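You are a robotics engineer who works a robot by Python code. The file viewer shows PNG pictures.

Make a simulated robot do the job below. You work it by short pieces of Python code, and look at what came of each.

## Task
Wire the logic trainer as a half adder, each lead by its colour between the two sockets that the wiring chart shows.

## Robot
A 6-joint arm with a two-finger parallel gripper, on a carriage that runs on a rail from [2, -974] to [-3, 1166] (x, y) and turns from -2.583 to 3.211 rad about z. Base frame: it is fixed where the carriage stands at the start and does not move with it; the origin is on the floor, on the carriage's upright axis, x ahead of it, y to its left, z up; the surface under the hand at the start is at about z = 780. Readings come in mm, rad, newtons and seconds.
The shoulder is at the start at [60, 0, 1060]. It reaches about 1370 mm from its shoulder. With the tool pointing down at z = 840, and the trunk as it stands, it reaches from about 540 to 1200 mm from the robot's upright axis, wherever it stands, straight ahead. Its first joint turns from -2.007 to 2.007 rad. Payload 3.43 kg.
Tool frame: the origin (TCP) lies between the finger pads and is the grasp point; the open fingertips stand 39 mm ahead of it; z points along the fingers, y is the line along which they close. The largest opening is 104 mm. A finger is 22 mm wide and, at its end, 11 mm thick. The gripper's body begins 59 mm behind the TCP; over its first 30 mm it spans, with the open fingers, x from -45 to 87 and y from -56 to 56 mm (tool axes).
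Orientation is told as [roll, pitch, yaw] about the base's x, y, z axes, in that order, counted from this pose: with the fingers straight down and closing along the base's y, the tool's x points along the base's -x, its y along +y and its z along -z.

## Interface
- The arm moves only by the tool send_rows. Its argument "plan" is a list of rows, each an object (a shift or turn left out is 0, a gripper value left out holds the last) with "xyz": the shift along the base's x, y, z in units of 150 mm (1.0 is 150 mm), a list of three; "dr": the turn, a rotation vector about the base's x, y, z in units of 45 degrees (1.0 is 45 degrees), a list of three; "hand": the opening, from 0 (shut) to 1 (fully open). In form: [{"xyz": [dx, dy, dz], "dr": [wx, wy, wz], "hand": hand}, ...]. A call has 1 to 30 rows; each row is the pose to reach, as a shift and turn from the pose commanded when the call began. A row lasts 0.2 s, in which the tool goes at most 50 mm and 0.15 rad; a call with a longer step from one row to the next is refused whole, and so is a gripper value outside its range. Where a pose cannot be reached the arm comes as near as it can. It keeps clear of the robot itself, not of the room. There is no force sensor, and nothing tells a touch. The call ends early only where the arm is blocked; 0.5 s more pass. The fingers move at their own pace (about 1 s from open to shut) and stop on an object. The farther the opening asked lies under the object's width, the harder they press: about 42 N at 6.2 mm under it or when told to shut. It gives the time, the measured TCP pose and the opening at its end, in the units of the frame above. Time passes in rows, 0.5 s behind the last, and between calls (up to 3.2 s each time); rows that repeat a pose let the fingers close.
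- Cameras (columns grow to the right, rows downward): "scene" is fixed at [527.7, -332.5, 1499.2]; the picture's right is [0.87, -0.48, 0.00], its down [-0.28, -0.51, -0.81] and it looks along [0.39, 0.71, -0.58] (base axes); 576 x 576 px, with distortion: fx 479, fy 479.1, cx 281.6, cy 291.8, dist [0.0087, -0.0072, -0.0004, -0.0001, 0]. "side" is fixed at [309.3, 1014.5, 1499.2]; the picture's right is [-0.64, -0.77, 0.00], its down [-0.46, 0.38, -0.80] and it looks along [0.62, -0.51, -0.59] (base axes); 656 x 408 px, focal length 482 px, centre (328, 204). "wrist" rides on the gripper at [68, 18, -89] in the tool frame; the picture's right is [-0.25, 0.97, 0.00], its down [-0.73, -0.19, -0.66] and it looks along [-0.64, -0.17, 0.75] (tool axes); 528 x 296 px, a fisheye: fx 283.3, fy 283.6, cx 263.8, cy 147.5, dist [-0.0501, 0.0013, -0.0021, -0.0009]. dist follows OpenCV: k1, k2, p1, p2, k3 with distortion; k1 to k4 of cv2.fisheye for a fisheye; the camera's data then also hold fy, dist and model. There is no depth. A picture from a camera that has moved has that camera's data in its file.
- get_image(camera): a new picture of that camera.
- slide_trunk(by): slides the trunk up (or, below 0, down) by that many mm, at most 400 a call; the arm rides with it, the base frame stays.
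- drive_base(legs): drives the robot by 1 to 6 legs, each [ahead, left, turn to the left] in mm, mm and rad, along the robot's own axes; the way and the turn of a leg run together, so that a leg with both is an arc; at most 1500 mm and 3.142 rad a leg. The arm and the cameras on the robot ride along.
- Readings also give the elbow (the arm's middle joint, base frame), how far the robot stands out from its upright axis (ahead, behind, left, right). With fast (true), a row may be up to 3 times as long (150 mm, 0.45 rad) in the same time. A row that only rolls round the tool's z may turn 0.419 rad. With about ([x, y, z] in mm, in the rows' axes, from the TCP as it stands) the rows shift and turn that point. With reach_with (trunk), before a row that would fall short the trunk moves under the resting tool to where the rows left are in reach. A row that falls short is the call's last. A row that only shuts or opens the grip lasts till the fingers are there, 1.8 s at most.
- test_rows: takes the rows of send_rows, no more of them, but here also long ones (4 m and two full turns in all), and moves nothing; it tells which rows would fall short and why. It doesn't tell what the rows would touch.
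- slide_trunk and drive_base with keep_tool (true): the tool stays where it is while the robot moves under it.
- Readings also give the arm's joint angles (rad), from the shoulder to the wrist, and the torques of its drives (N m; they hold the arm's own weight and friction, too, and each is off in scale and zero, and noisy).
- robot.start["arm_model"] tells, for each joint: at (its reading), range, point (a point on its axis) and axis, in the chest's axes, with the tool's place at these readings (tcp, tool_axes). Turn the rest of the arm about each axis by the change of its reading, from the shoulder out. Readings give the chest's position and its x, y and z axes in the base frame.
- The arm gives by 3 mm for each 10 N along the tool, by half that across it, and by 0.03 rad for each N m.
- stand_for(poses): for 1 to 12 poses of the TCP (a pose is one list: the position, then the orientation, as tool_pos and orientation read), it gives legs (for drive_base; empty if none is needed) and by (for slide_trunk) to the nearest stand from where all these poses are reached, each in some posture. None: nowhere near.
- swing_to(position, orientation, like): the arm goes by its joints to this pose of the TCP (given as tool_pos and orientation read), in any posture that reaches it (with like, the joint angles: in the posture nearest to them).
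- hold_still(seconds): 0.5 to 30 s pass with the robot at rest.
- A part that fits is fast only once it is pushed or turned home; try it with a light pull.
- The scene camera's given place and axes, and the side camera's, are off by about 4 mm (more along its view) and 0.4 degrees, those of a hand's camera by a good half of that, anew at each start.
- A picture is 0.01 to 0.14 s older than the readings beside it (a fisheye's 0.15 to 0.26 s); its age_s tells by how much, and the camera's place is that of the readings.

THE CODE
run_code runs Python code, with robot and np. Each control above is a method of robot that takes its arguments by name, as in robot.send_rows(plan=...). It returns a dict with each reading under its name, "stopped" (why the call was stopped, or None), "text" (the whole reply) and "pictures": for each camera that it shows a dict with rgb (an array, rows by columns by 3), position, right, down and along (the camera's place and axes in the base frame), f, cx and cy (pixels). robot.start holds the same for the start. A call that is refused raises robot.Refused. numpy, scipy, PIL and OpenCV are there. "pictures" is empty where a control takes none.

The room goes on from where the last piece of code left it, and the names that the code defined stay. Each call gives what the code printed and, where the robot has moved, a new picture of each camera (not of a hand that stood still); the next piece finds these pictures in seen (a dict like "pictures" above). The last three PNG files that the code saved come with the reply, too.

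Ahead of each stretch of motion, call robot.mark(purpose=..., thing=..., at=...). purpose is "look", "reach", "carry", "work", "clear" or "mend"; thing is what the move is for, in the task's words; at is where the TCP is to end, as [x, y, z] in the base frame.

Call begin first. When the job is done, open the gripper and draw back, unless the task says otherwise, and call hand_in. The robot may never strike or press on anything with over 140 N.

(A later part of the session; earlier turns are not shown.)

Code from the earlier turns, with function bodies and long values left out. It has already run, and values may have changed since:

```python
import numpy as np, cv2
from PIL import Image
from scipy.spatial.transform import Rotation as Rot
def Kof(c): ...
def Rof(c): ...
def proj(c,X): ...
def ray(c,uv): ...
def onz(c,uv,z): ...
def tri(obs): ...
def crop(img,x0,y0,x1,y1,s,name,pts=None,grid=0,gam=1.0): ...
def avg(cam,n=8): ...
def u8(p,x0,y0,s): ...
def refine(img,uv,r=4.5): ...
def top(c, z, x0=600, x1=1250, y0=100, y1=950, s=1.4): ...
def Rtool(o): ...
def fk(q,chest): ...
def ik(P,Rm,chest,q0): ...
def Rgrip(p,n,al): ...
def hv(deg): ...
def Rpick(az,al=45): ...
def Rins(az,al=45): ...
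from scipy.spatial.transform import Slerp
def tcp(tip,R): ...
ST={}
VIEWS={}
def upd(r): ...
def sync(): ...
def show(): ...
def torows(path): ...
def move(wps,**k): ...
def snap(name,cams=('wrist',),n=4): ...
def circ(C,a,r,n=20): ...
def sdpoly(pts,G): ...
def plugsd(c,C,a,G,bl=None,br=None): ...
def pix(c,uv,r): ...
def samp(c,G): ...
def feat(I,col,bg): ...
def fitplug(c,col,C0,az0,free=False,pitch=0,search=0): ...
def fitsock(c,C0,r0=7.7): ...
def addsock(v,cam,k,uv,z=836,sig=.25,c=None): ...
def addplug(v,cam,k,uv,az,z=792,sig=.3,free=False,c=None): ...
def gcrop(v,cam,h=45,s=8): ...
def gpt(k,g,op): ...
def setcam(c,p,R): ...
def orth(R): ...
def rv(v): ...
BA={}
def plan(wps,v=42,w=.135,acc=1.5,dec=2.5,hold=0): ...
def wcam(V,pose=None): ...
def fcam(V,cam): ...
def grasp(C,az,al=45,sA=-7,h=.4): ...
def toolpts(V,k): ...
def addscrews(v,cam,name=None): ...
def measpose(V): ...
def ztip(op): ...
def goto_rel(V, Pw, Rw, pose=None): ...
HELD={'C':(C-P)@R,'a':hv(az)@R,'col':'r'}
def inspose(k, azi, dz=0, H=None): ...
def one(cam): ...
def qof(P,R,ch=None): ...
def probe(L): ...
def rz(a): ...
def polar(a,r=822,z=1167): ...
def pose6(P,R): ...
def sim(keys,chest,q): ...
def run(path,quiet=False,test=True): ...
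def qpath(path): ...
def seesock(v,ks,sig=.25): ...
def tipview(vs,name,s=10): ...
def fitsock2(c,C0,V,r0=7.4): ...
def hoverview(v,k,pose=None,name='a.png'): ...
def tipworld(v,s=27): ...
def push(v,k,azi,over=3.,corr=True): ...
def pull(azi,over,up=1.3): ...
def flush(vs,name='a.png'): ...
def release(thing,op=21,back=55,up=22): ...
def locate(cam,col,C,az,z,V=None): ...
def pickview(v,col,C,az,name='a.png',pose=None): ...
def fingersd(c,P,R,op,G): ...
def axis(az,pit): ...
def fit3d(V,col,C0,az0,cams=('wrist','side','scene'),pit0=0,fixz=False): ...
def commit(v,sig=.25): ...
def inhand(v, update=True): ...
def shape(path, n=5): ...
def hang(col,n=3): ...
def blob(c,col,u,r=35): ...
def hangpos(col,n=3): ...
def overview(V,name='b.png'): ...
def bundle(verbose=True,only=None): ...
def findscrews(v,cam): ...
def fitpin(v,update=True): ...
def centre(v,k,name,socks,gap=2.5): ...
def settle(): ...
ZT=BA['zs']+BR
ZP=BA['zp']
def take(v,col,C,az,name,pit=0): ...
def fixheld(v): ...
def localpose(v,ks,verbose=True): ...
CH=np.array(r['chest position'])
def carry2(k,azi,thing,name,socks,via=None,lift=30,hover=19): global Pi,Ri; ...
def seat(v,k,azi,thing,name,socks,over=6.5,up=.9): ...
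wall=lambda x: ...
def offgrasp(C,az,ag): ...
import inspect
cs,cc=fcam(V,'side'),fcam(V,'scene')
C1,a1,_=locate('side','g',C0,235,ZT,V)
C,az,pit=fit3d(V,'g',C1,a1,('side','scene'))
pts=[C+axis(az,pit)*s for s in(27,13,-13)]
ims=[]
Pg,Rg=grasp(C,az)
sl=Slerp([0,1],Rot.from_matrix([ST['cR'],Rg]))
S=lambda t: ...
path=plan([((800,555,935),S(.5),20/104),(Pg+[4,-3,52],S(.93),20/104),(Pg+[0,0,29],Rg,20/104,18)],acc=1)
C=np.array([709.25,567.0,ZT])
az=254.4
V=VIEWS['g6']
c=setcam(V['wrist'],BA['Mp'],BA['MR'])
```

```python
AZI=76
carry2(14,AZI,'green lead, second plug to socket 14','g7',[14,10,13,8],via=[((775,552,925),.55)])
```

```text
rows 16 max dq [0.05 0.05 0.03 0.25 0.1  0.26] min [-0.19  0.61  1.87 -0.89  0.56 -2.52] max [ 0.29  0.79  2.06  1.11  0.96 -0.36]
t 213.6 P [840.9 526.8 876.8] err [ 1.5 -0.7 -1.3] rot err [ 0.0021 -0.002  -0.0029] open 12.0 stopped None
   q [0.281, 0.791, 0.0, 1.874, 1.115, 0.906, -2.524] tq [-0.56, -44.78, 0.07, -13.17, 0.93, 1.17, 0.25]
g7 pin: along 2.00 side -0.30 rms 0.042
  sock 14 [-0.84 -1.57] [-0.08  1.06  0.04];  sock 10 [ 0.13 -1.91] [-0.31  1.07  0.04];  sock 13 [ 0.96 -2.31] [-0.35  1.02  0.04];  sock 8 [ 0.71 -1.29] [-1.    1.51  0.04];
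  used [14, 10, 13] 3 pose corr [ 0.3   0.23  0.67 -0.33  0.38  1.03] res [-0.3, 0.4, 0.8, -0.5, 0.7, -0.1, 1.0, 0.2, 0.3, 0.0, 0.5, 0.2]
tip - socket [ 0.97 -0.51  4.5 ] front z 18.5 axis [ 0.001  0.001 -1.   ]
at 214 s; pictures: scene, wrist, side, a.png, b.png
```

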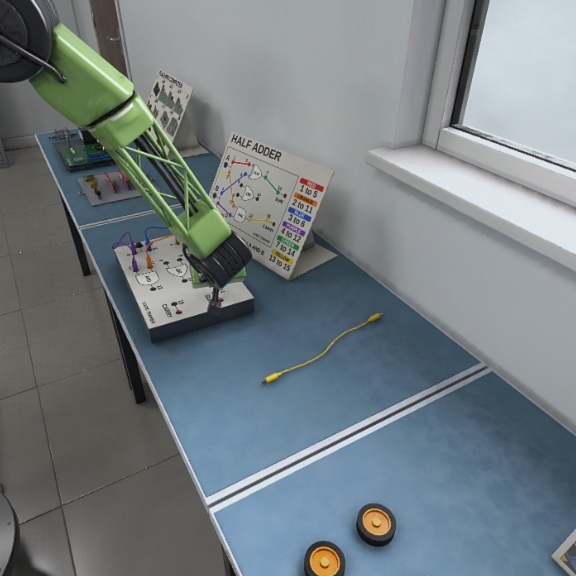

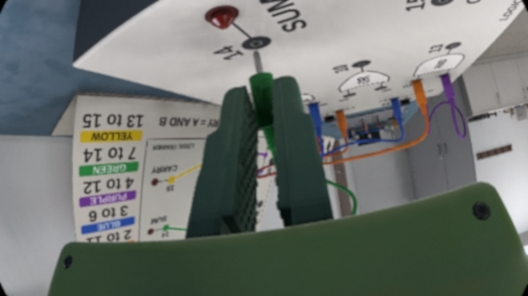

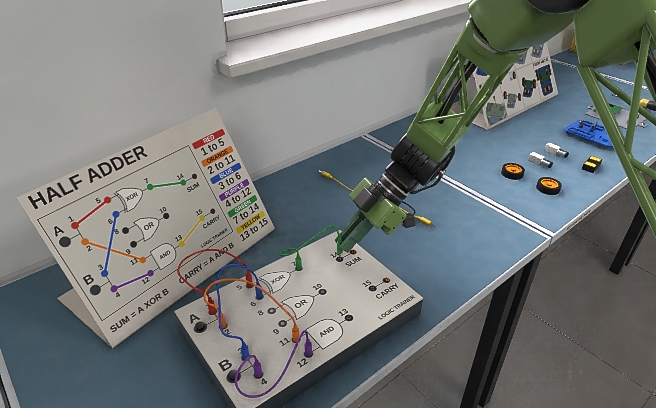

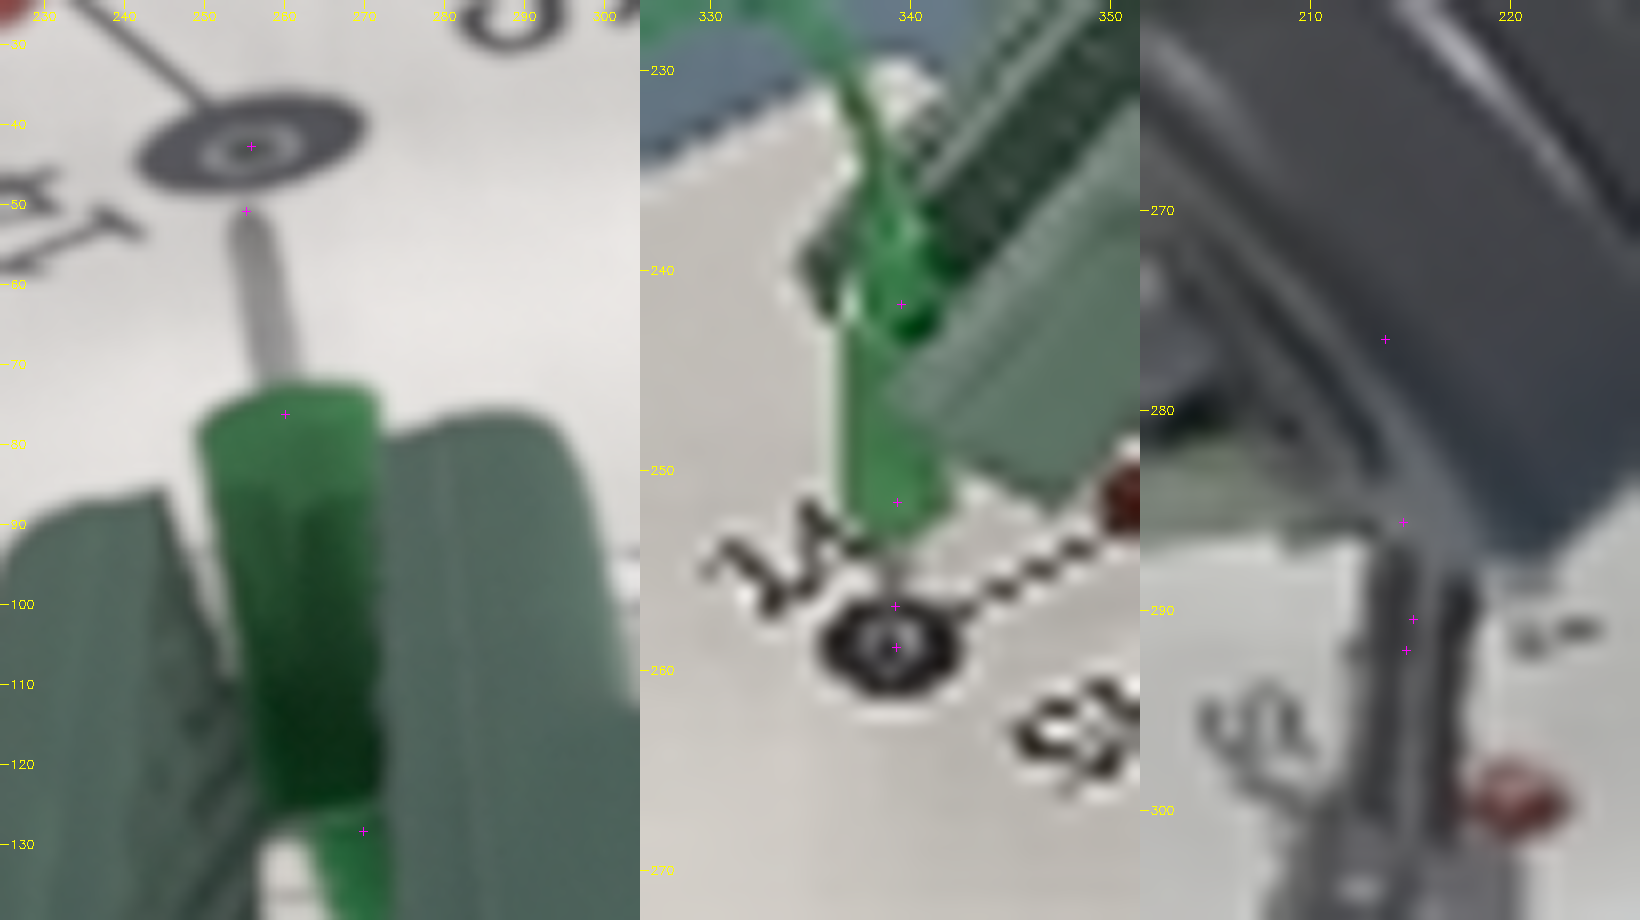

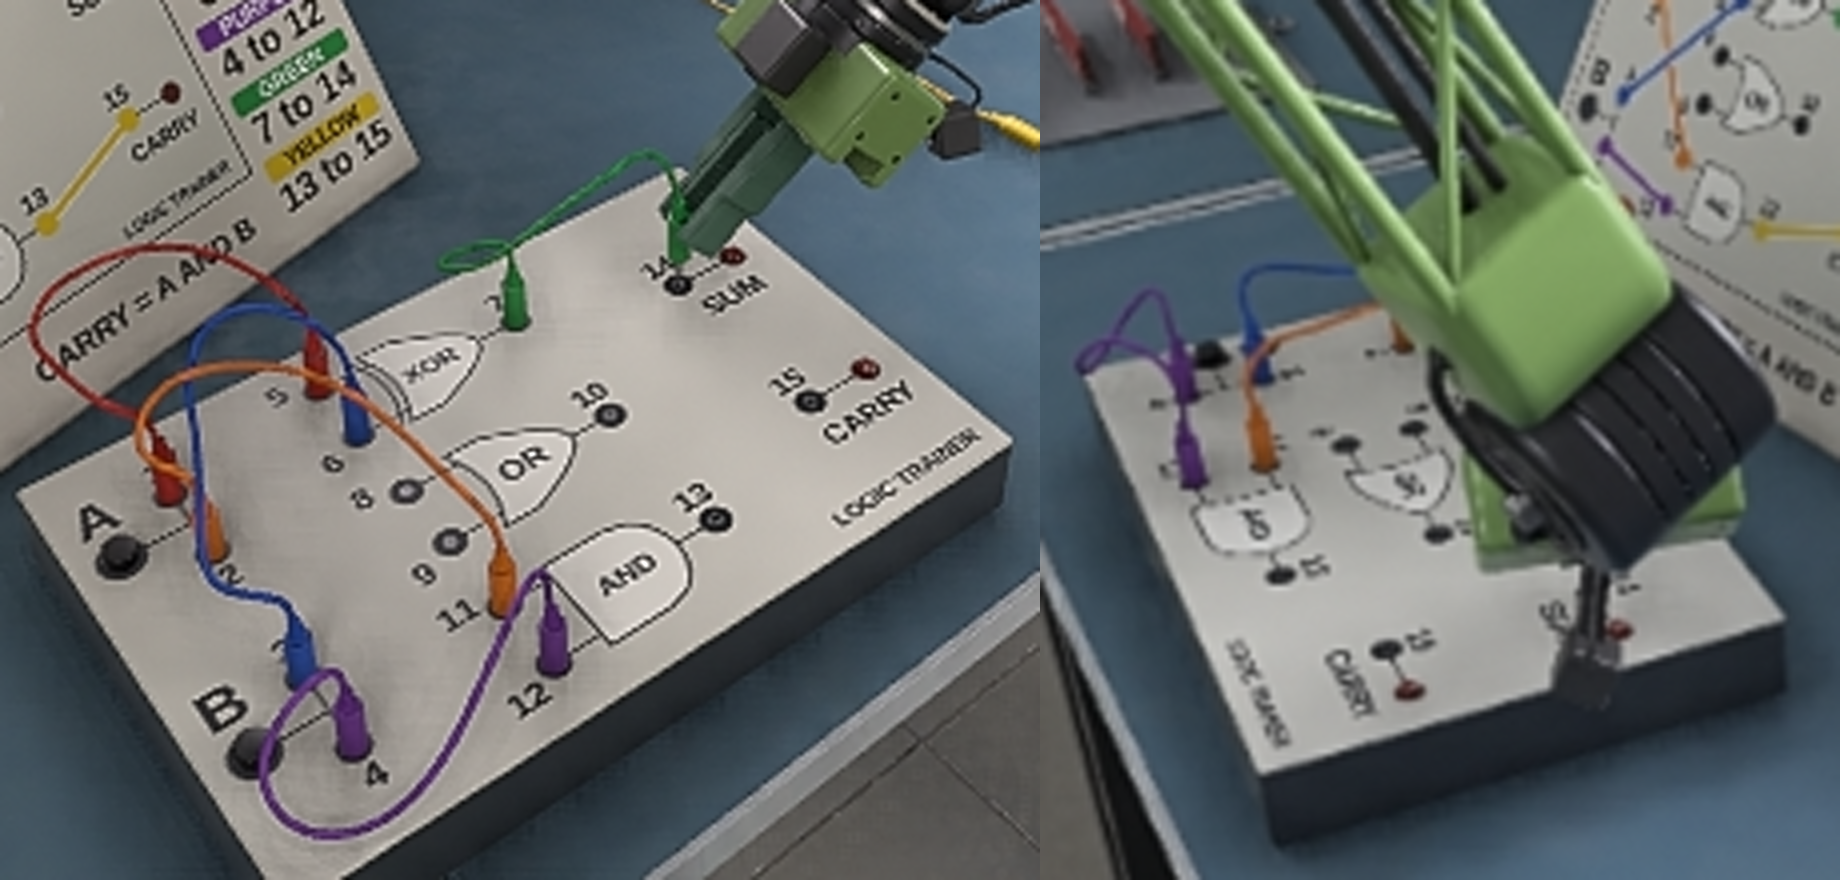

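```python
HELD['C'][1]=.25
seat('g7',14,AZI,'green plug into socket 14','g8',[10,13,15])
```

```text
t 215.9 P [839.1 528.5 859. ] err [ 0.  -1.4  5.9] rot err [ 0.0074 -0.0055 -0.004 ] open 12.0 stopped None
   q [0.281, 0.815, 0.0, 1.881, 1.143, 0.897, -2.562] tq [-2.67, -34.69, -0.08, -4.51, -0.54, -1.6, 0.33]
pressed: front - socket [-0.43  1.19 -0.25] [10, 13, 15]
t 217.0 P [839.2 528.8 859.2] err [ 0.6  0.8 -1. ] rot err [-0.0015 -0.004  -0.0027] open 12.0 stopped None
   q [0.279, 0.812, 0.0, 1.883, 1.136, 0.89, -2.557] tq [-0.7, -45.75, -0.42, -9.67, 0.42, 2.14, 0.3]
pulled: front - socket [-0.29  0.98  0.03]
at 217 s; pictures: scene, wrist, side, a.png
```

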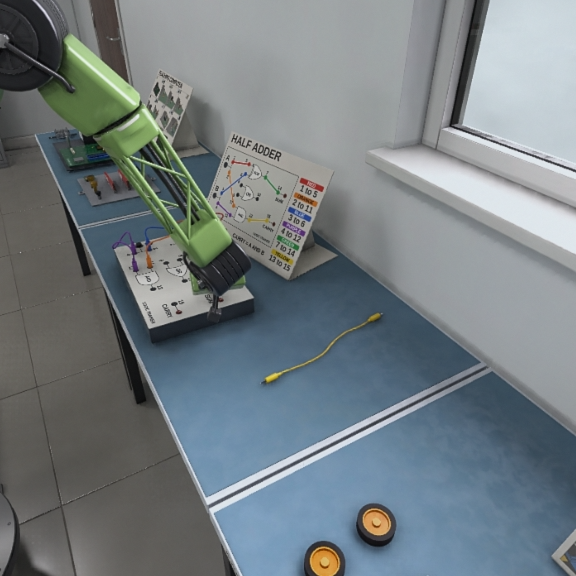

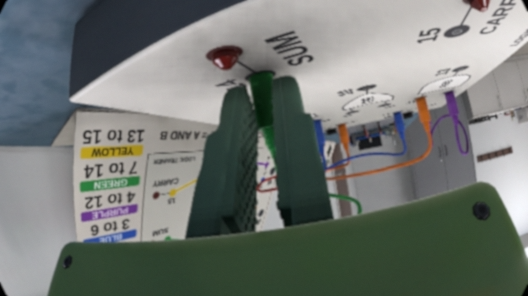

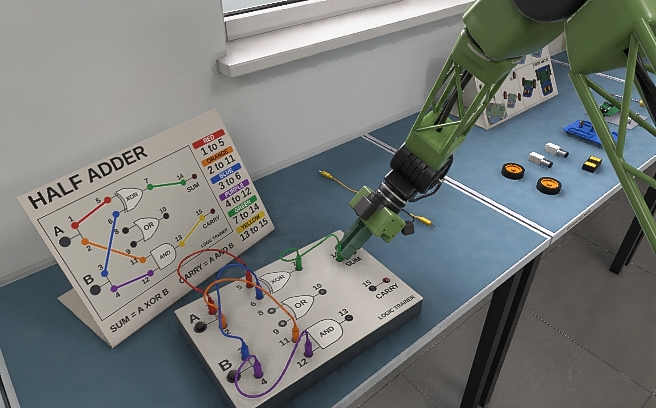

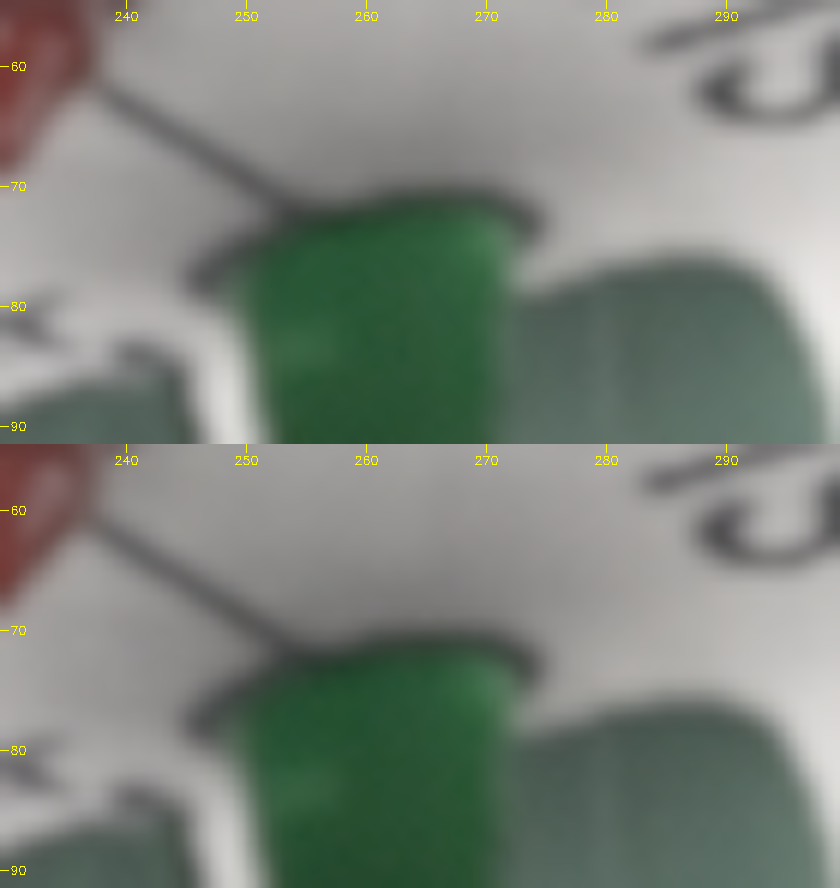

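```python
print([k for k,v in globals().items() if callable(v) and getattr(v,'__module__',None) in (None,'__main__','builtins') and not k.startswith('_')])
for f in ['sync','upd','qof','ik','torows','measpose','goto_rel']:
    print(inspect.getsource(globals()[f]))
print(CH)
Cy,ay,_=locate('scene','y',np.array([858,277.]),185,ZP); Cy2,ay2,_=locate('side','y',np.array([858,277.]),185,ZP)
```

```text
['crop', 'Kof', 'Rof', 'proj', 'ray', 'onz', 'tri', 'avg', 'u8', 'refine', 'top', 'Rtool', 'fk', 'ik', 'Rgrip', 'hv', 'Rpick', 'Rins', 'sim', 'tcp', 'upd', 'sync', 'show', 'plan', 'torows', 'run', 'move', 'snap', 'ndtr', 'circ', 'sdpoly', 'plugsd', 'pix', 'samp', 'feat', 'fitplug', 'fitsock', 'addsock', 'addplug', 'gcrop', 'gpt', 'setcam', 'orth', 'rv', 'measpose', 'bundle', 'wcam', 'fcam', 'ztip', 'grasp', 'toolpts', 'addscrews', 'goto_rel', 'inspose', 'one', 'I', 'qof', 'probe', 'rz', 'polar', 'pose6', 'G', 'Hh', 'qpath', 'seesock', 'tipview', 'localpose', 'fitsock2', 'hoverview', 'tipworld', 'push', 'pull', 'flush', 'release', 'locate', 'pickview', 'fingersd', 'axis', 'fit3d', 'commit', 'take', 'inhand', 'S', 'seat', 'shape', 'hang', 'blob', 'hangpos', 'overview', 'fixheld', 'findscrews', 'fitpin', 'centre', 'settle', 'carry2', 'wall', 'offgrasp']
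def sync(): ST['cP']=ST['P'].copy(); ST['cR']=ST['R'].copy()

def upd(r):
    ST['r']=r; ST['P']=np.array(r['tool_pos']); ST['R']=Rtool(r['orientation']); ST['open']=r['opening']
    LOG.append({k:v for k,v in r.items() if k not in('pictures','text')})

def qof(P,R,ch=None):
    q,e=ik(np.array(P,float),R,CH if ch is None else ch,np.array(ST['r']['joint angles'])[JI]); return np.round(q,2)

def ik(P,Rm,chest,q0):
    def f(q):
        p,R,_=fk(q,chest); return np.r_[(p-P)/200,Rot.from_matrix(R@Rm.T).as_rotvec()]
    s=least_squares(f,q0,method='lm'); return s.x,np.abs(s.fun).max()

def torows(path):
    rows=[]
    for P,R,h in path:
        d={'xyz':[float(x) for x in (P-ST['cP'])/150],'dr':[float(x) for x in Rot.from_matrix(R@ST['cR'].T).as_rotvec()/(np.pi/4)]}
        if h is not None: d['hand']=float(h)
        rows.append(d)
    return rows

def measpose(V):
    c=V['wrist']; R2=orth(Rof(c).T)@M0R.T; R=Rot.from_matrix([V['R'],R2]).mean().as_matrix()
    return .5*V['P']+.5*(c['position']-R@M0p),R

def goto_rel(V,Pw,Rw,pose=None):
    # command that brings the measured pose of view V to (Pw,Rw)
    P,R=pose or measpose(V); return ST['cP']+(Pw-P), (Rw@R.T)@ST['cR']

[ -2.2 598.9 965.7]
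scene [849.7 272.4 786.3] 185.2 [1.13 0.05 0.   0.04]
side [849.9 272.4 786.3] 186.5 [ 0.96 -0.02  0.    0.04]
at 217 s; pictures: none, as the robot has not moved
```

```python
Cy=np.array([849.8,272.4,ZP]); ay=186.
Pg,Rg=grasp(Cy,ay)
def chain(L,ch):
    q=np.array([0.2,0.9,1.7,0,1.27,-.03])
    prev=None
    for nm,P,R in L:
        if prev is not None:
            sl=Slerp([0,1],Rot.from_matrix([prev[1],R]))
            for t in np.linspace(0,1,8)[1:-1]: q,e=ik(prev[0]*(1-t)+np.array(P,float)*t,sl(t).as_matrix(),ch,q)
        q,e=ik(np.array(P,float),R,ch,q); print('  ',nm,np.round(q,2),round(e,4)); prev=(np.array(P,float),R)
for y in (450,400,350):
    print(y); ch=np.array([-1.,y,965.])
    chain([('pick',Pg,Rg),('top',(730,215,1045),Rpick(205,90)),('drag',(690,365,1048),Rpick(220,90)),('15/65',*inspose(15,65)),('15/55',*inspose(15,55)),('pick2',*grasp([780,345,ZP],285)),('13/70',*inspose(13,70)),('13/90',*inspose(13,90))],ch)
print(robot.start['arm_model'])
```

```text
450
   pick [ 0.17  1.06  1.34 -0.19  1.51 -0.18] 0.0
   top [ 0.34  0.48  1.9  -0.    0.77 -0.77] 0.0
   drag [ 0.13  0.39  2.05 -0.    0.7  -0.83] 0.0
   15/65 [ 0.09  0.72  2.25  1.73  0.74 -2.89] 0.0
   15/55 [ 0.07  0.7   2.3   1.99  0.72 -2.97] 0.0
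   pick2 [-0.08  0.83  2.11 -1.54  0.77 -0.29] 0.0
   13/70 [-0.03  0.71  2.27  1.8   0.74 -2.92] 0.0
   13/90 [-0.02  0.74  2.15  1.34  0.81 -2.78] 0.0
400
   pick [ 0.11  1.05  1.36 -0.15  1.5  -0.15] 0.0
   top [ 0.27  0.46  1.93 -0.    0.75 -0.71] 0.0
   drag [ 0.06  0.39  2.06 -0.    0.69 -0.75] 0.0
   15/65 [ 0.01  0.71  2.25  1.82  0.72 -2.9 ] 0.0
   15/55 [-0.02  0.7   2.31  2.08  0.71 -2.98] 0.0
   pick2 [-0.16  0.83  2.09 -1.46  0.79 -0.31] 0.0
   13/70 [-0.12  0.71  2.27  1.87  0.72 -2.92] 0.0
   13/90 [-0.09  0.74  2.14  1.4   0.79 -2.77] 0.0
350
   pick [ 0.06  1.05  1.37 -0.12  1.5  -0.11] 0.0
   top [ 0.2   0.45  1.95 -0.    0.74 -0.63] 0.0
   drag [-0.02  0.38  2.06 -0.    0.69 -0.67] 0.0
   15/65 [-0.07  0.72  2.25  1.9   0.71 -2.9 ] 0.0
   15/55 [-0.1   0.7   2.3   2.16  0.7  -2.98] 0.0
   pick2 [-0.23  0.84  2.07 -1.37  0.8  -0.33] 0.0
   13/70 [-0.2   0.71  2.25  1.94  0.7  -2.91] 0.0
   13/90 [-0.17  0.74  2.13  1.46  0.78 -2.75] 0.0
{'at': [0.08709, 0.7662, 0.0, 1.35211, 0.0, 1.02329, -0.08692], 'range': [[-1.95477, 1.95477], [-0.31416, 2.70526], [0.0, 0.0], [0.03491, 2.56563], [-2.86234, 2.86234], [-2.00713, 2.00713], [-3.00197, 3.00197]], 'point': [[60.0, 0.0, -100.0], [60.0, 0.0, 0.0], [203.0, -12.5, 149.1], [570.0, -44.5, 465.0], [719.3, -57.5, 428.0], [985.3, -80.7, 265.1], [985.3, -80.7, 195.1]], 'axis': [[0.0, 0.0, -1.0], [0.0869, 0.9962, 0.0], [0.0, 0.0, 0.0], [0.0869, 0.9962, 0.0], [0.8506, -0.0742, -0.5206], [0.0869, 0.9962, 0.0], [0.0001, 0.0, -1.0]], 'slides': [False, False, False, False, False, False, False], 'tcp': [985.3, -80.7, 50.6], 'tool_axes': [[-1.0, 0.0, -0.0001], [0.0, 1.0, 0.0], [0.0001, 0.0, -1.0]]}
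at 217 s; pictures: none, as the robot has not moved
```

```python
release('green plug in socket 14')
robot.mark(purpose='reach',thing='yellow lead, near plug',at=Pg.tolist())
r=robot.drive_base(legs=[[0,-130,0]]); upd(r); sync(); print(r['text']); CH=np.array(r['chest position'])
sl=Slerp([0,1],Rot.from_matrix([ST['cR'],Rg])); S=lambda t: sl(t).as_matrix()
path=plan([((848,312,905),S(.55),20/104),(Pg+[0,3,52],S(.93),20/104),(Pg+[0,0,29],Rg,20/104,18)],acc=1); qpath(path); run(path); settle()
V=snap('y1',('wrist','side','scene'),3); localpose('y1',[]); C,az=pickview('y1','y',Cy,ay); fit3d(V,'y',C,az)
```

```text
t 218.7 P [829.2 488.1 921.9] err [-0.  -2.3  0.7] rot err [ 0.0025  0.0038 -0.0032] open 21.7 stopped None
   q [0.332, 0.74, 0.0, 1.857, 1.03, 0.962, -2.456] tq [-1.69, -43.06, -0.51, -13.84, 1.0, 1.18, 0.22]
t: 220.2
tool_pos: [831.0, 358.4, 920.8]
orientation: [0.006, -0.785, 1.32]
opening: 21.7
joint angles: [0.332, 0.74, 0.0, 1.857, 1.031, 0.962, -2.456]
joint torques: [-1.23, -43.6, 0.27, -14.47, 0.86, 1.21, 0.44]
elbow: [529.8, 302.4, 1443.0]
trunk travel left (down, up): [-580.0, 410.0]
robot x, y, heading: [1.7, 463.1, -0.003]
stands out: [880.0, 303.0, 931.0, 1671.0]
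chest position: [-1.1, 465.5, 965.4]
chest axes: [[1.0, -0.003, 0.0], [0.003, 1.0, 0.0], [0.0, 0.0, 1.0]]
rows 16 max dq [0.02 0.04 0.05 0.14 0.1  0.21] min [ 0.18  0.72  1.33 -0.2   0.82 -2.46] max [ 0.33  1.03  1.86  1.03  1.55 -0.2 ]
t 223.9 P [865.1 274.1 833.9] err [-0.1  0.1  0.6] rot err [-0.0027 -0.0017 -0.0059] open 20.5 stopped None
   q [0.18, 1.031, 0.0, 1.328, -0.202, 1.545, -0.197] tq [-1.65, -52.32, 0.24, -16.67, 0.26, 1.32, 0.29]

  used [] 3 pose corr [ 0.16  0.43 -0.17 -0.14  0.07  0.06] res [-0.2, -0.2, 0.6, -0.1, 0.3, -0.2]
plug [847.21 273.06 786.29] 185.21 [ 1.41 -0.15 -0.51  0.09]
fit3d ('wrist', 'side', 'scene') [847.15 272.82 786.6 ] az 185.6 pitch -1.5 [ 1.37 -0.27  1.13 -0.52  1.27 -0.49]
at 224 s; pictures: scene, wrist, side, a.png
```

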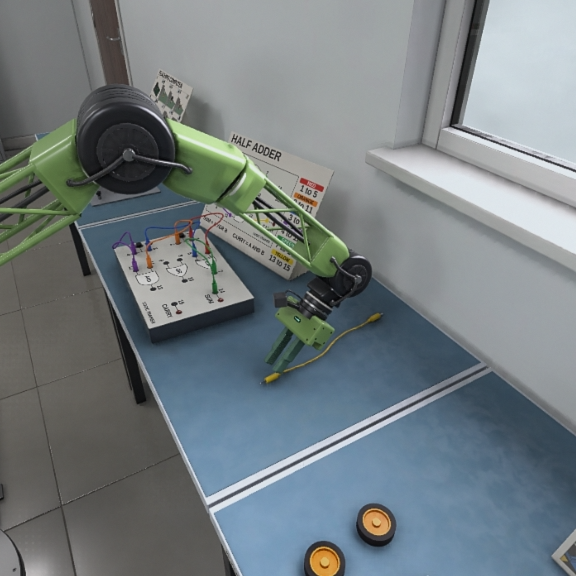

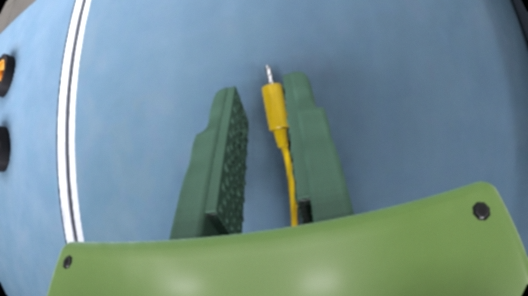

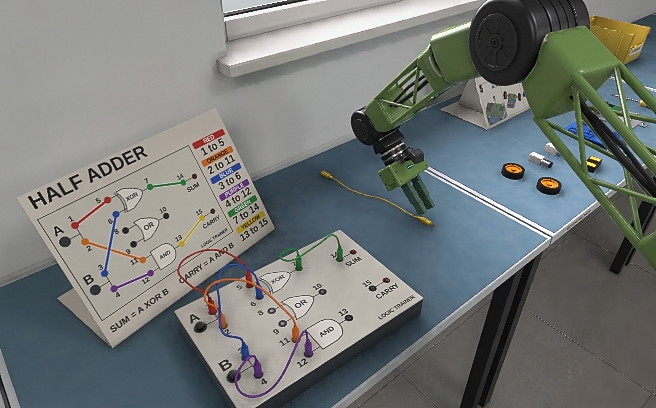

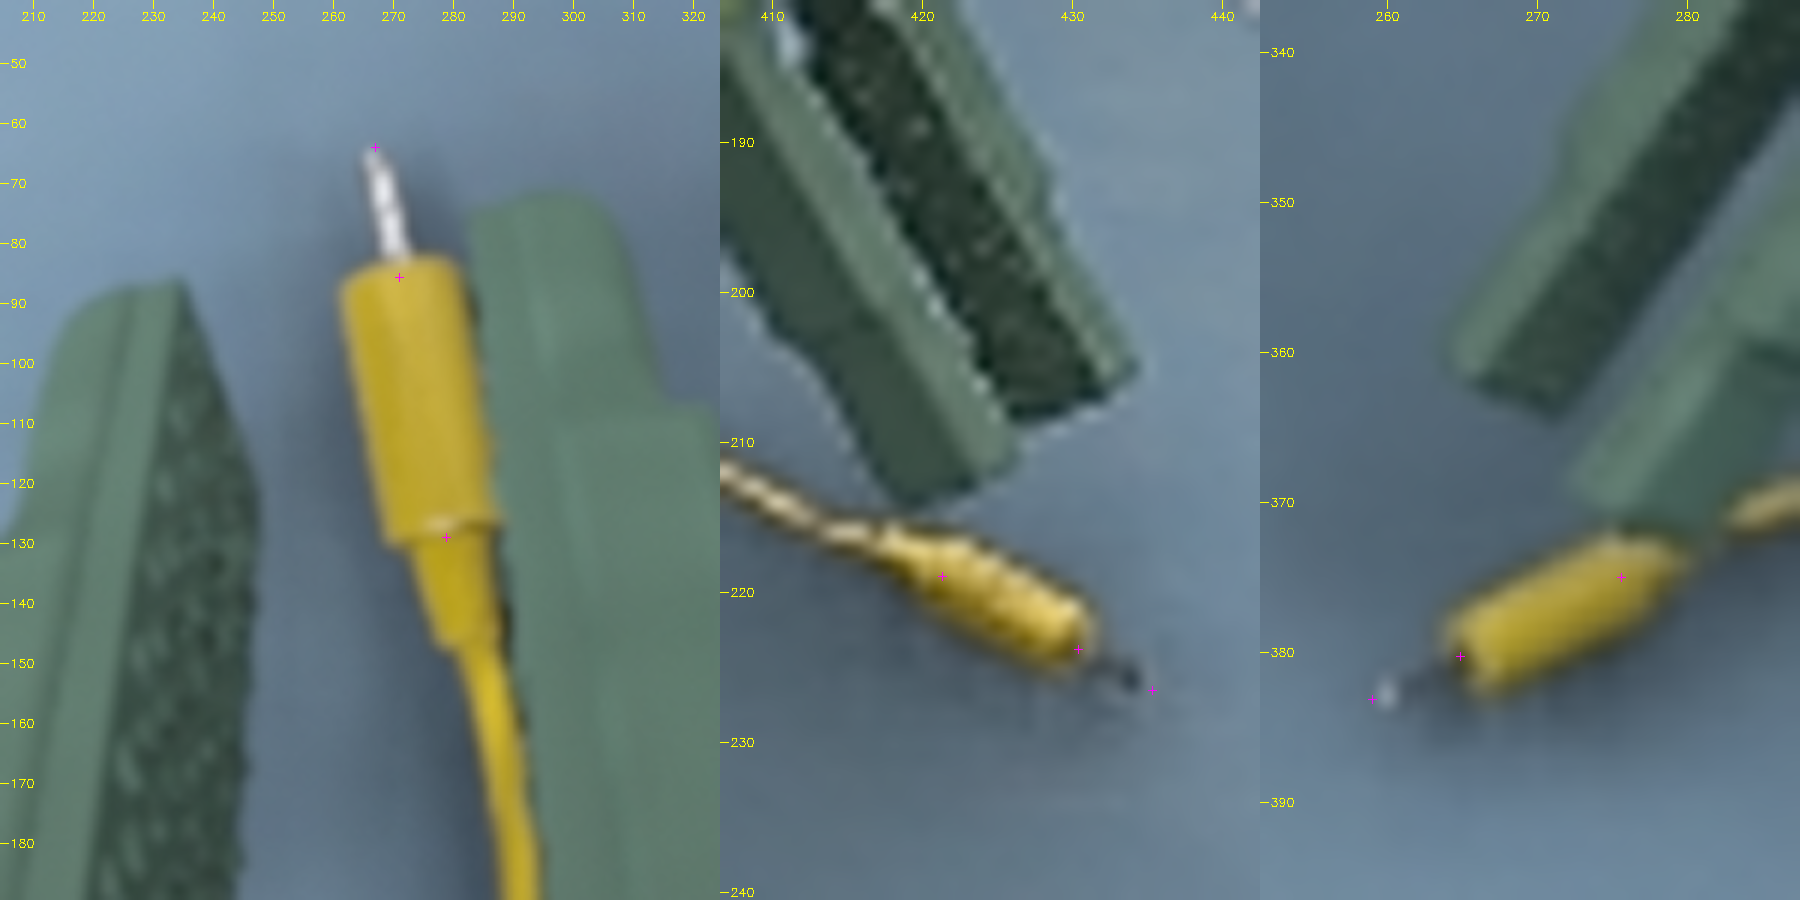

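```python
C=np.array([847.4,273.0,ZP]); az=185.4
take('y1','y',C,az,'y2'); fixheld('y2'); print(HELD)
V=VIEWS['y2']; c=setcam(V['wrist'],BA['Mp'],BA['MR'])
Image.fromarray(crop(c['rgb'],215,35,315,165,7,None,pts=proj(c,[HELD['C']+HELD['a']*s for s in(27,13,-13)]),grid=10,gam=.8)).save('a.png')
```

```text
shift [ -3.2   0.5 -29.9]
t 226.5 P [861.2 274.6 804.5] err [-0.9  0.1  1.2] rot err [-0.0033  0.003  -0.0028] open 12.2 stopped None
   q [0.182, 1.059, 0.0, 1.339, -0.197, 1.517, -0.187] tq [-2.0, -52.39, -0.25, -15.82, 0.43, 0.82, 0.28]
dz -0.16 [-1.69  0.   23.59] [0.704 0.    0.711]
y2 in hand: along -1.34 side 0.17 1.45
{'C': array([-2.42284474,  0.4       , 22.85175688]), 'a': array([0.70354736, 0.        , 0.71064837]), 'col': 'y', 'n': array([-7.10648428e-01, -6.13979952e-05,  7.03547303e-01])}
at 227 s; pictures: scene, wrist, side, a.png
```

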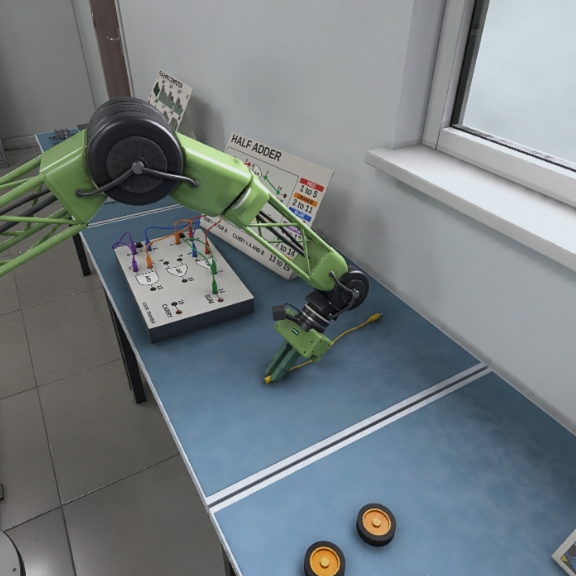

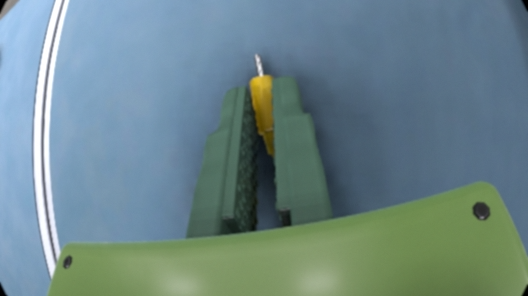

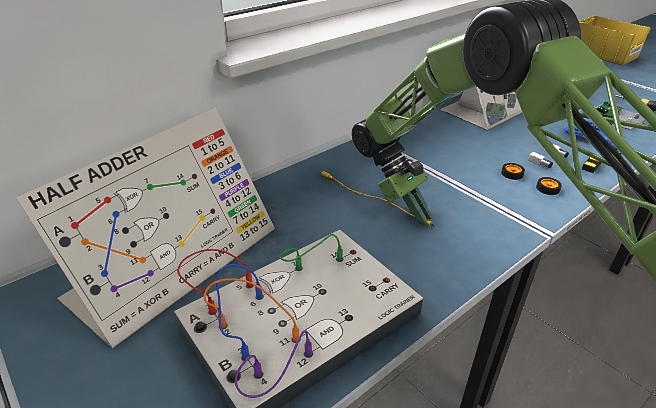

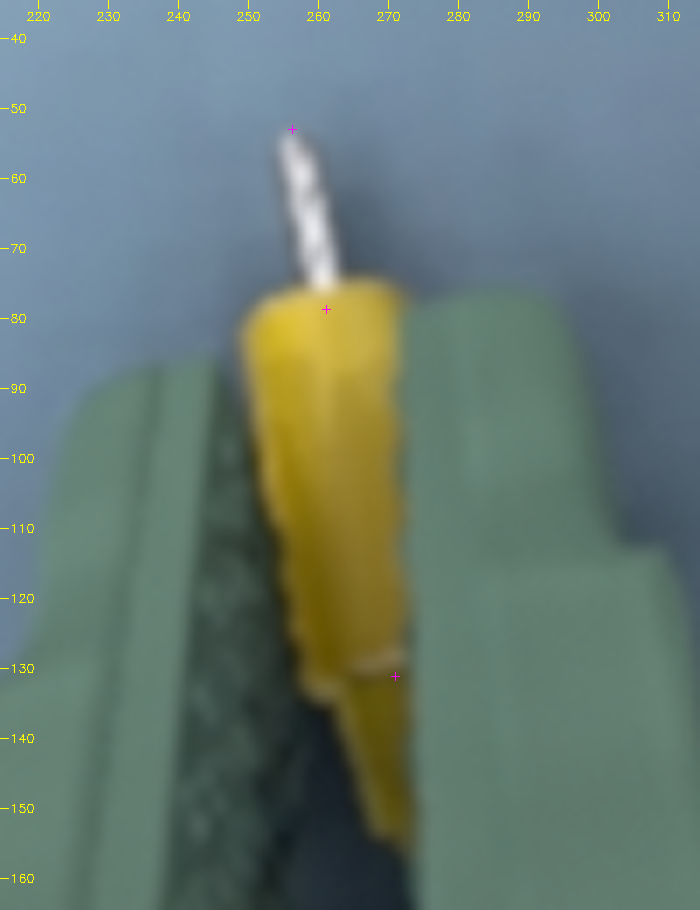

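```python
AZI=66; Pi,Ri=inspose(15,AZI)
wps=[((862,275,838),Rpick(185.4,48),None,24),((845,275,955),Rpick(195,70),None,36),((775,275,1048),Rpick(210,88),None,28),((720,274,1090),Rpick(220,90),None,18)]
path=shape(plan(wps,acc=.5,dec=.5)); qpath(path)
probe([(wps[-1][0],wps[-1][1]),((720,400,1000),Rpick(232,110)),(Pi+[0,0,50],Ri),(Pi,Ri)])
robot.mark(purpose='carry',thing='yellow lead, first plug to socket 15',at=Pi.tolist())
run(path)
X=hangpos('y',4)
```

```text
rows 17 max dq [0.01 0.07 0.06 0.03 0.09 0.09] min [ 0.18  0.41  1.34 -0.2   0.83 -0.98] max [ 0.28  1.06  1.9  -0.    1.52 -0.19]
[[737.0, 533.0, 858.0]] [ 0.11  0.72  2.24 -1.46 -0.74  0.26] every row is in reach
t 231.0 P [ 718.4  274.7 1090.7] err [-1.6  0.7  0.7] rot err [ 0.0044  0.001  -0.0041] open 12.2 stopped None
   q [0.281, 0.407, 0.0, 1.902, 0.003, 0.834, -0.981] tq [-0.36, -32.44, 0.0, -18.74, 0.51, 0.24, 0.34]
[763. 313. 827.] [[0.7, -0.7], [0.7, 0.7]]
[767. 316. 823.] [[-0.1, 0.1], [-0.1, -0.1]]
[768. 314. 824.] [[-0.0, 0.0], [-0.0, -0.0]]
[768. 314. 824.] [[-0.0, 0.0], [-0.0, -0.0]]
at 232 s; pictures: scene, wrist, side
```

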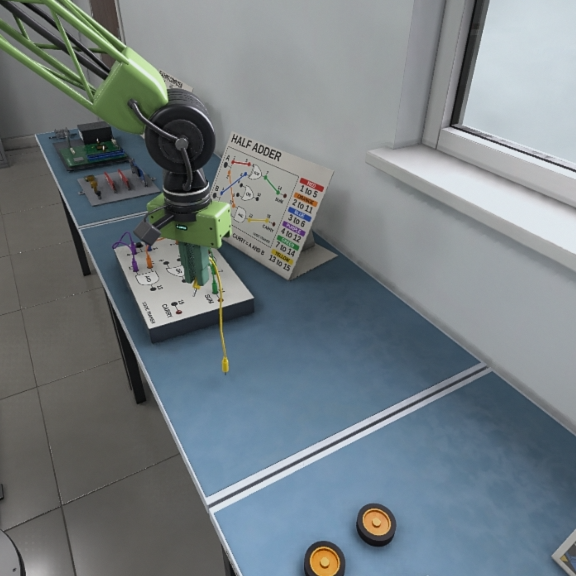

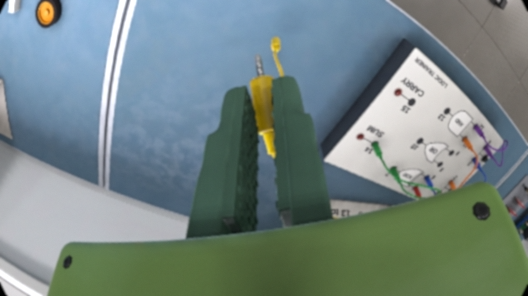

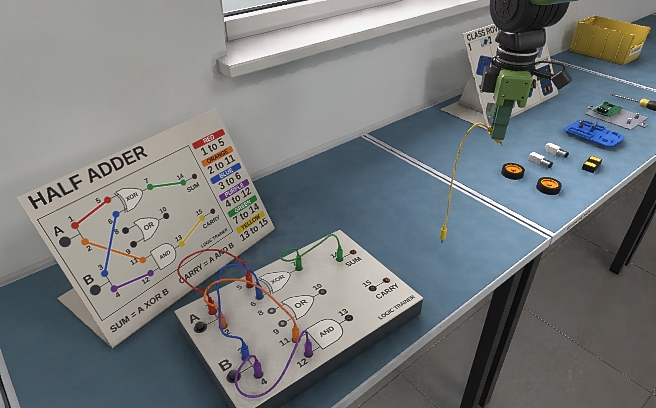

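```python
wps=[((721,283,1073),Rpick(221,92),None,18),((722,330,1036),Rpick(228,98),None,26),((726,420,970),Rpick(238,114),None,30),(Pi-16*hv(AZI)+[0,0,46],Ri,None,30),(Pi+[0,0,19],Ri,None,16)]
path=plan(wps); qpath(path); run(path); settle()
V=snap('y3',('wrist','side','scene'),3); fitpin('y3'); localpose('y3',[15,13,10,8,9]); hoverview('y3',15)
def overview2(V,name='b.png'):
    Image.fromarray(np.hstack([crop(V['side']['rgb'],260,170,480,390,4,None),crop(V['scene']['rgb'],105,220,281,396,5,None)])).save(name)
overview2(V)
```

```text
rows 15 max dq [0.02 0.04 0.04 0.23 0.07 0.24] min [ 0.11  0.41  1.9   0.    0.51 -2.83] max [ 0.28  0.69  2.24  1.65  0.83 -0.98]
t 235.6 P [736.  533.4 876.2] err [-0.9  0.8 -0.5] rot err [-0.003 -0.001 -0.001] open 12.2 stopped None
   q [0.11, 0.688, 0.0, 2.236, 1.651, 0.737, -2.833] tq [-0.54, -38.71, -0.59, -8.57, 0.59, 1.42, 0.4]
y3 pin: along -0.76 side 0.13 rms 0.023
  sock 15 [-1.99 -1.12] [-0.1   1.04  0.04];  sock 13 [-1.19 -2.28] [-0.31  1.08  0.04];  sock 10 [7.1 7.7] [-0.86  1.39  0.01];  sock 8 [ 7.87 -2.89] [-1.  2.  0.];  sock 9 [-1.12 -3.21] [-0.61  1.    0.04];
  used [15, 13, 9] 0 pose corr [ 0.88 -0.5   0.91 -0.17 -0.11  1.47] res [-0.7, 0.5, 0.6, -0.1, 1.5, -0.6]
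tip - socket [-1.1   0.5   5.36] front z 19.36 axis [ 0.001 -0.003 -1.   ]
at 236 s; pictures: scene, wrist, side, a.png, b.png
```

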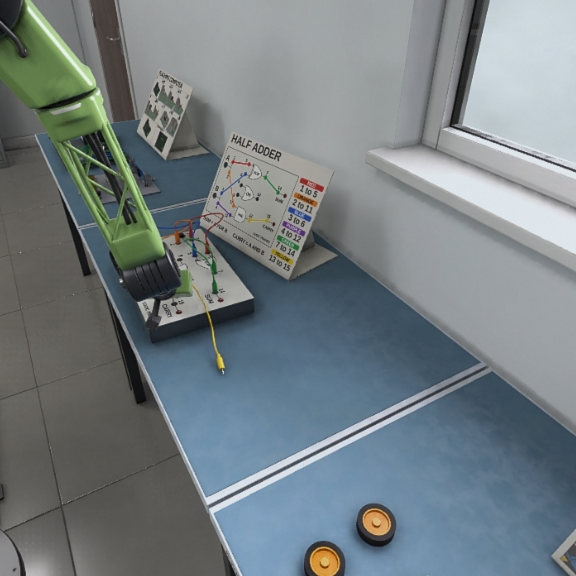

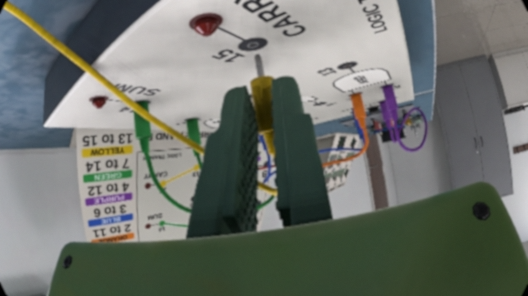

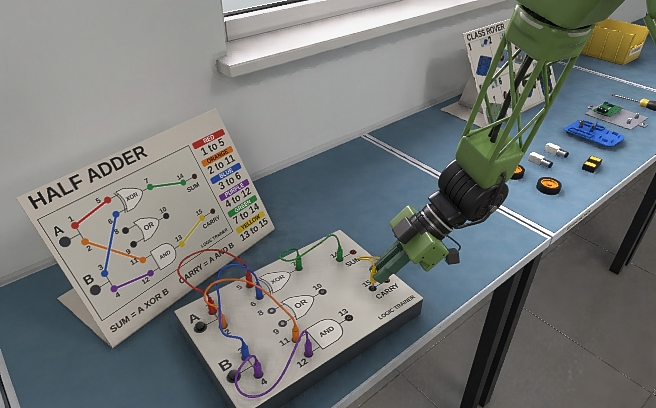

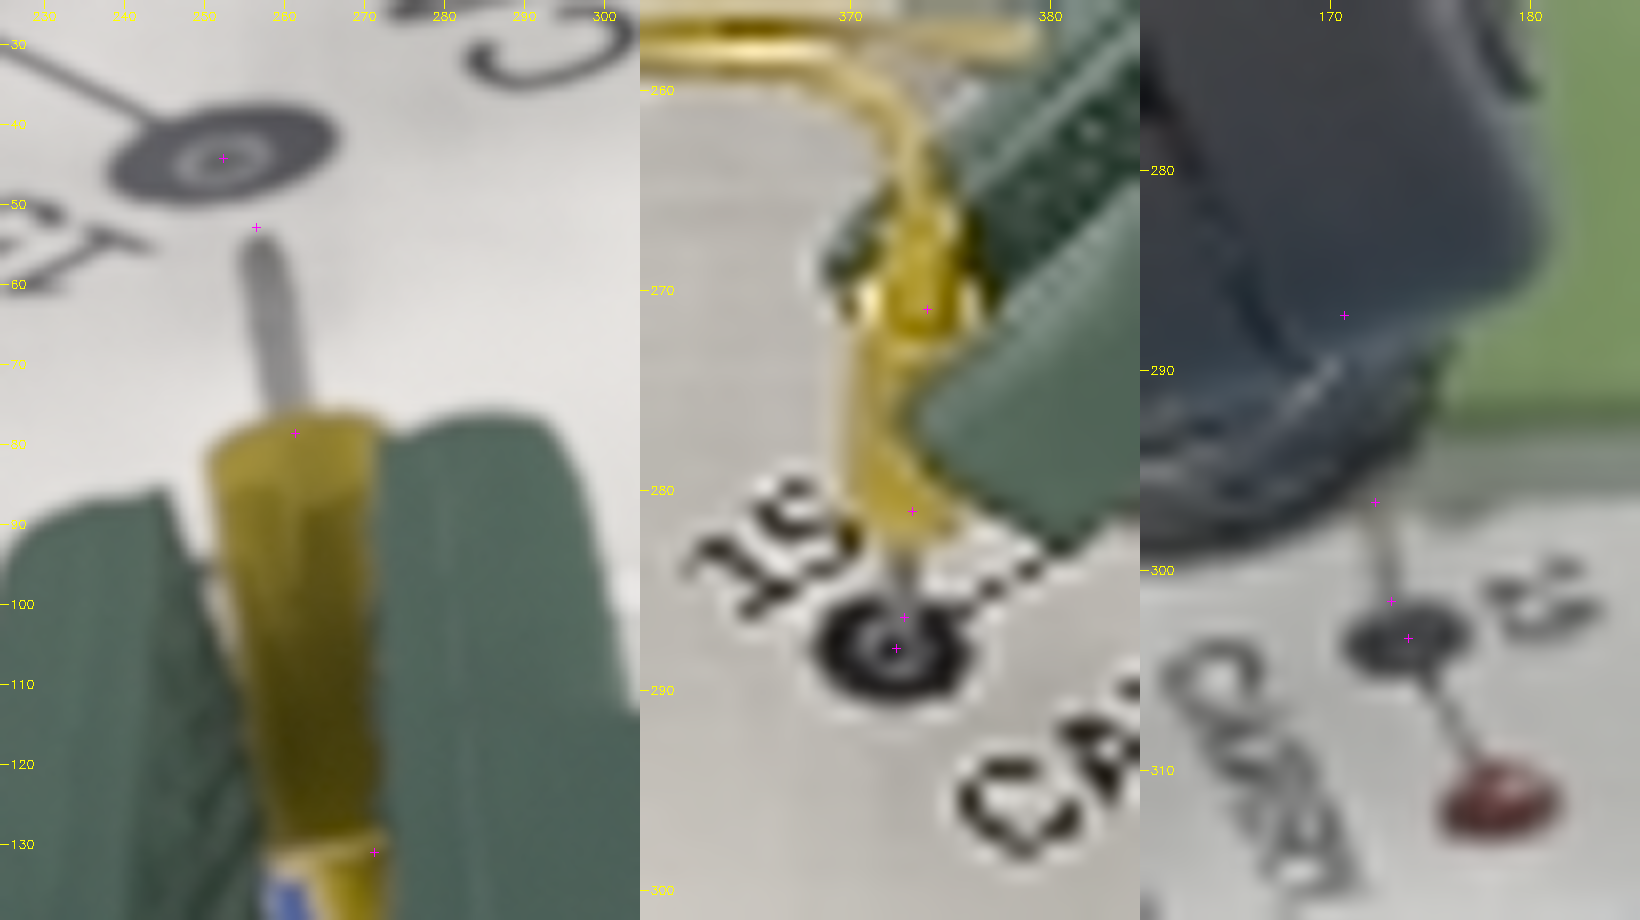

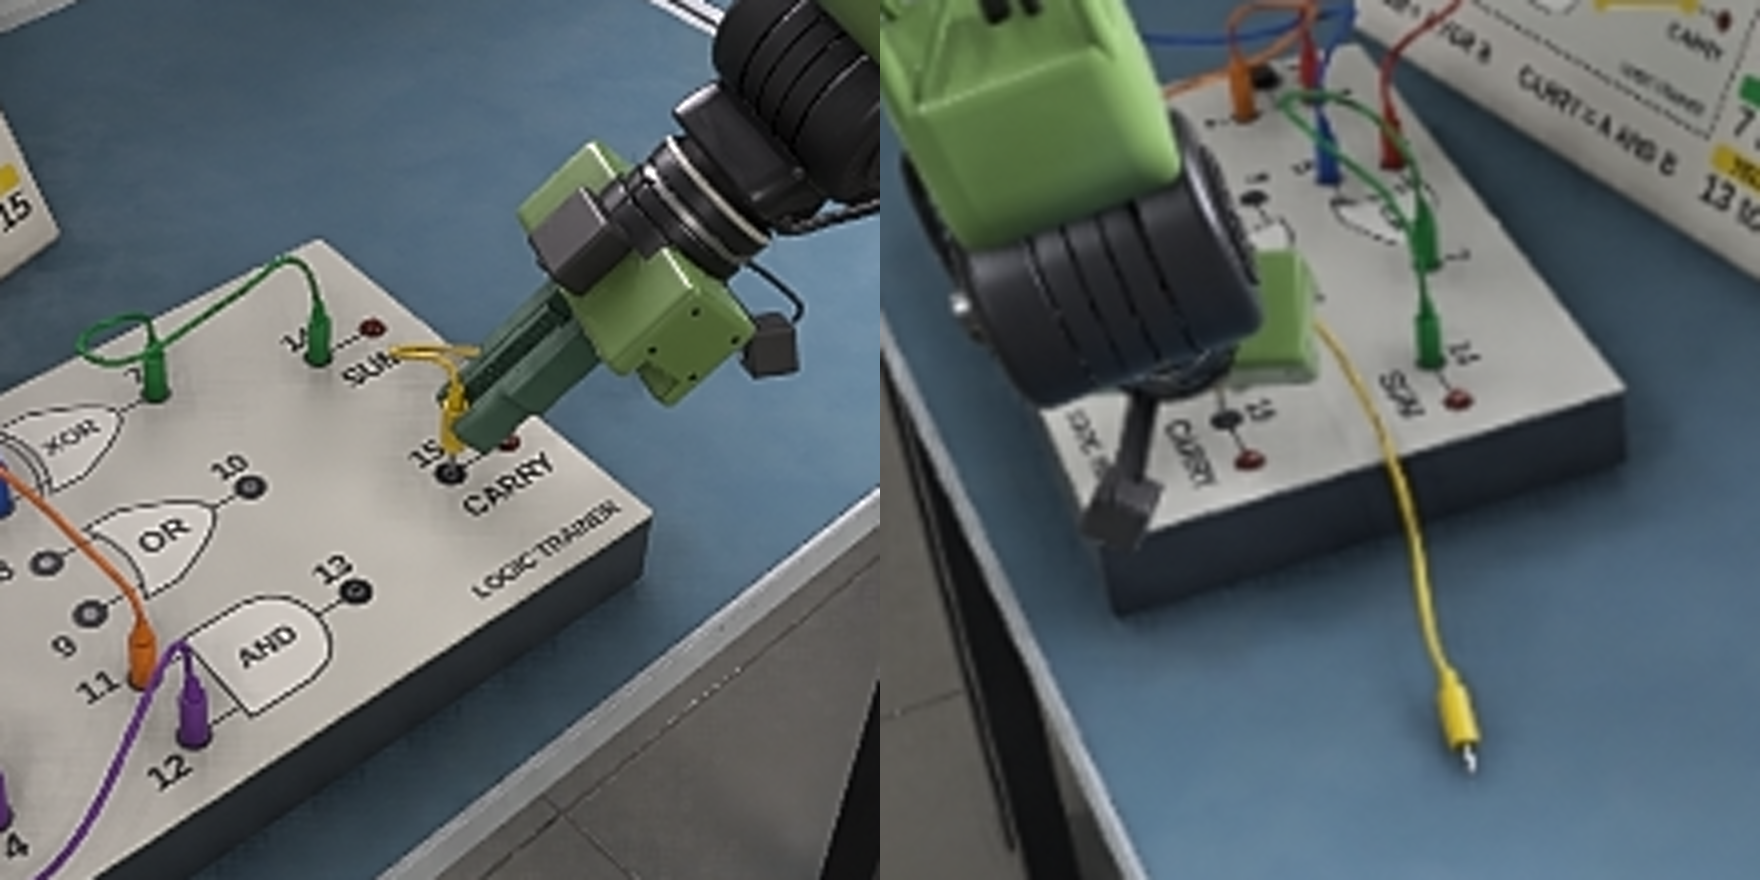

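```python
seat('y3',15,AZI,'yellow plug into socket 15','y4',[13,9])
```

```text
t 238.2 P [736.6 532.  857.4] err [-2.2 -1.8  6.5] rot err [ 0.0079 -0.0035  0.0021] open 12.2 stopped None
   q [0.113, 0.723, 0.0, 2.236, 1.686, 0.75, -2.883] tq [-1.22, -30.04, 0.0, -7.27, 0.81, -2.83, 0.31]
pressed: front - socket [-0.46  0.04 -0.5 ] [13, 9]
t 239.3 P [736.8 532.4 857.7] err [-1.2  0.3 -0.1] rot err [0.0002 0.0015 0.0025] open 12.2 stopped None
   q [0.112, 0.717, 0.0, 2.236, 1.677, 0.74, -2.871] tq [1.29, -40.83, -0.04, -10.77, 1.25, 1.79, 0.26]
pulled: front - socket [-0.31  0.   -0.38]
at 239 s; pictures: scene, wrist, side, a.png
```

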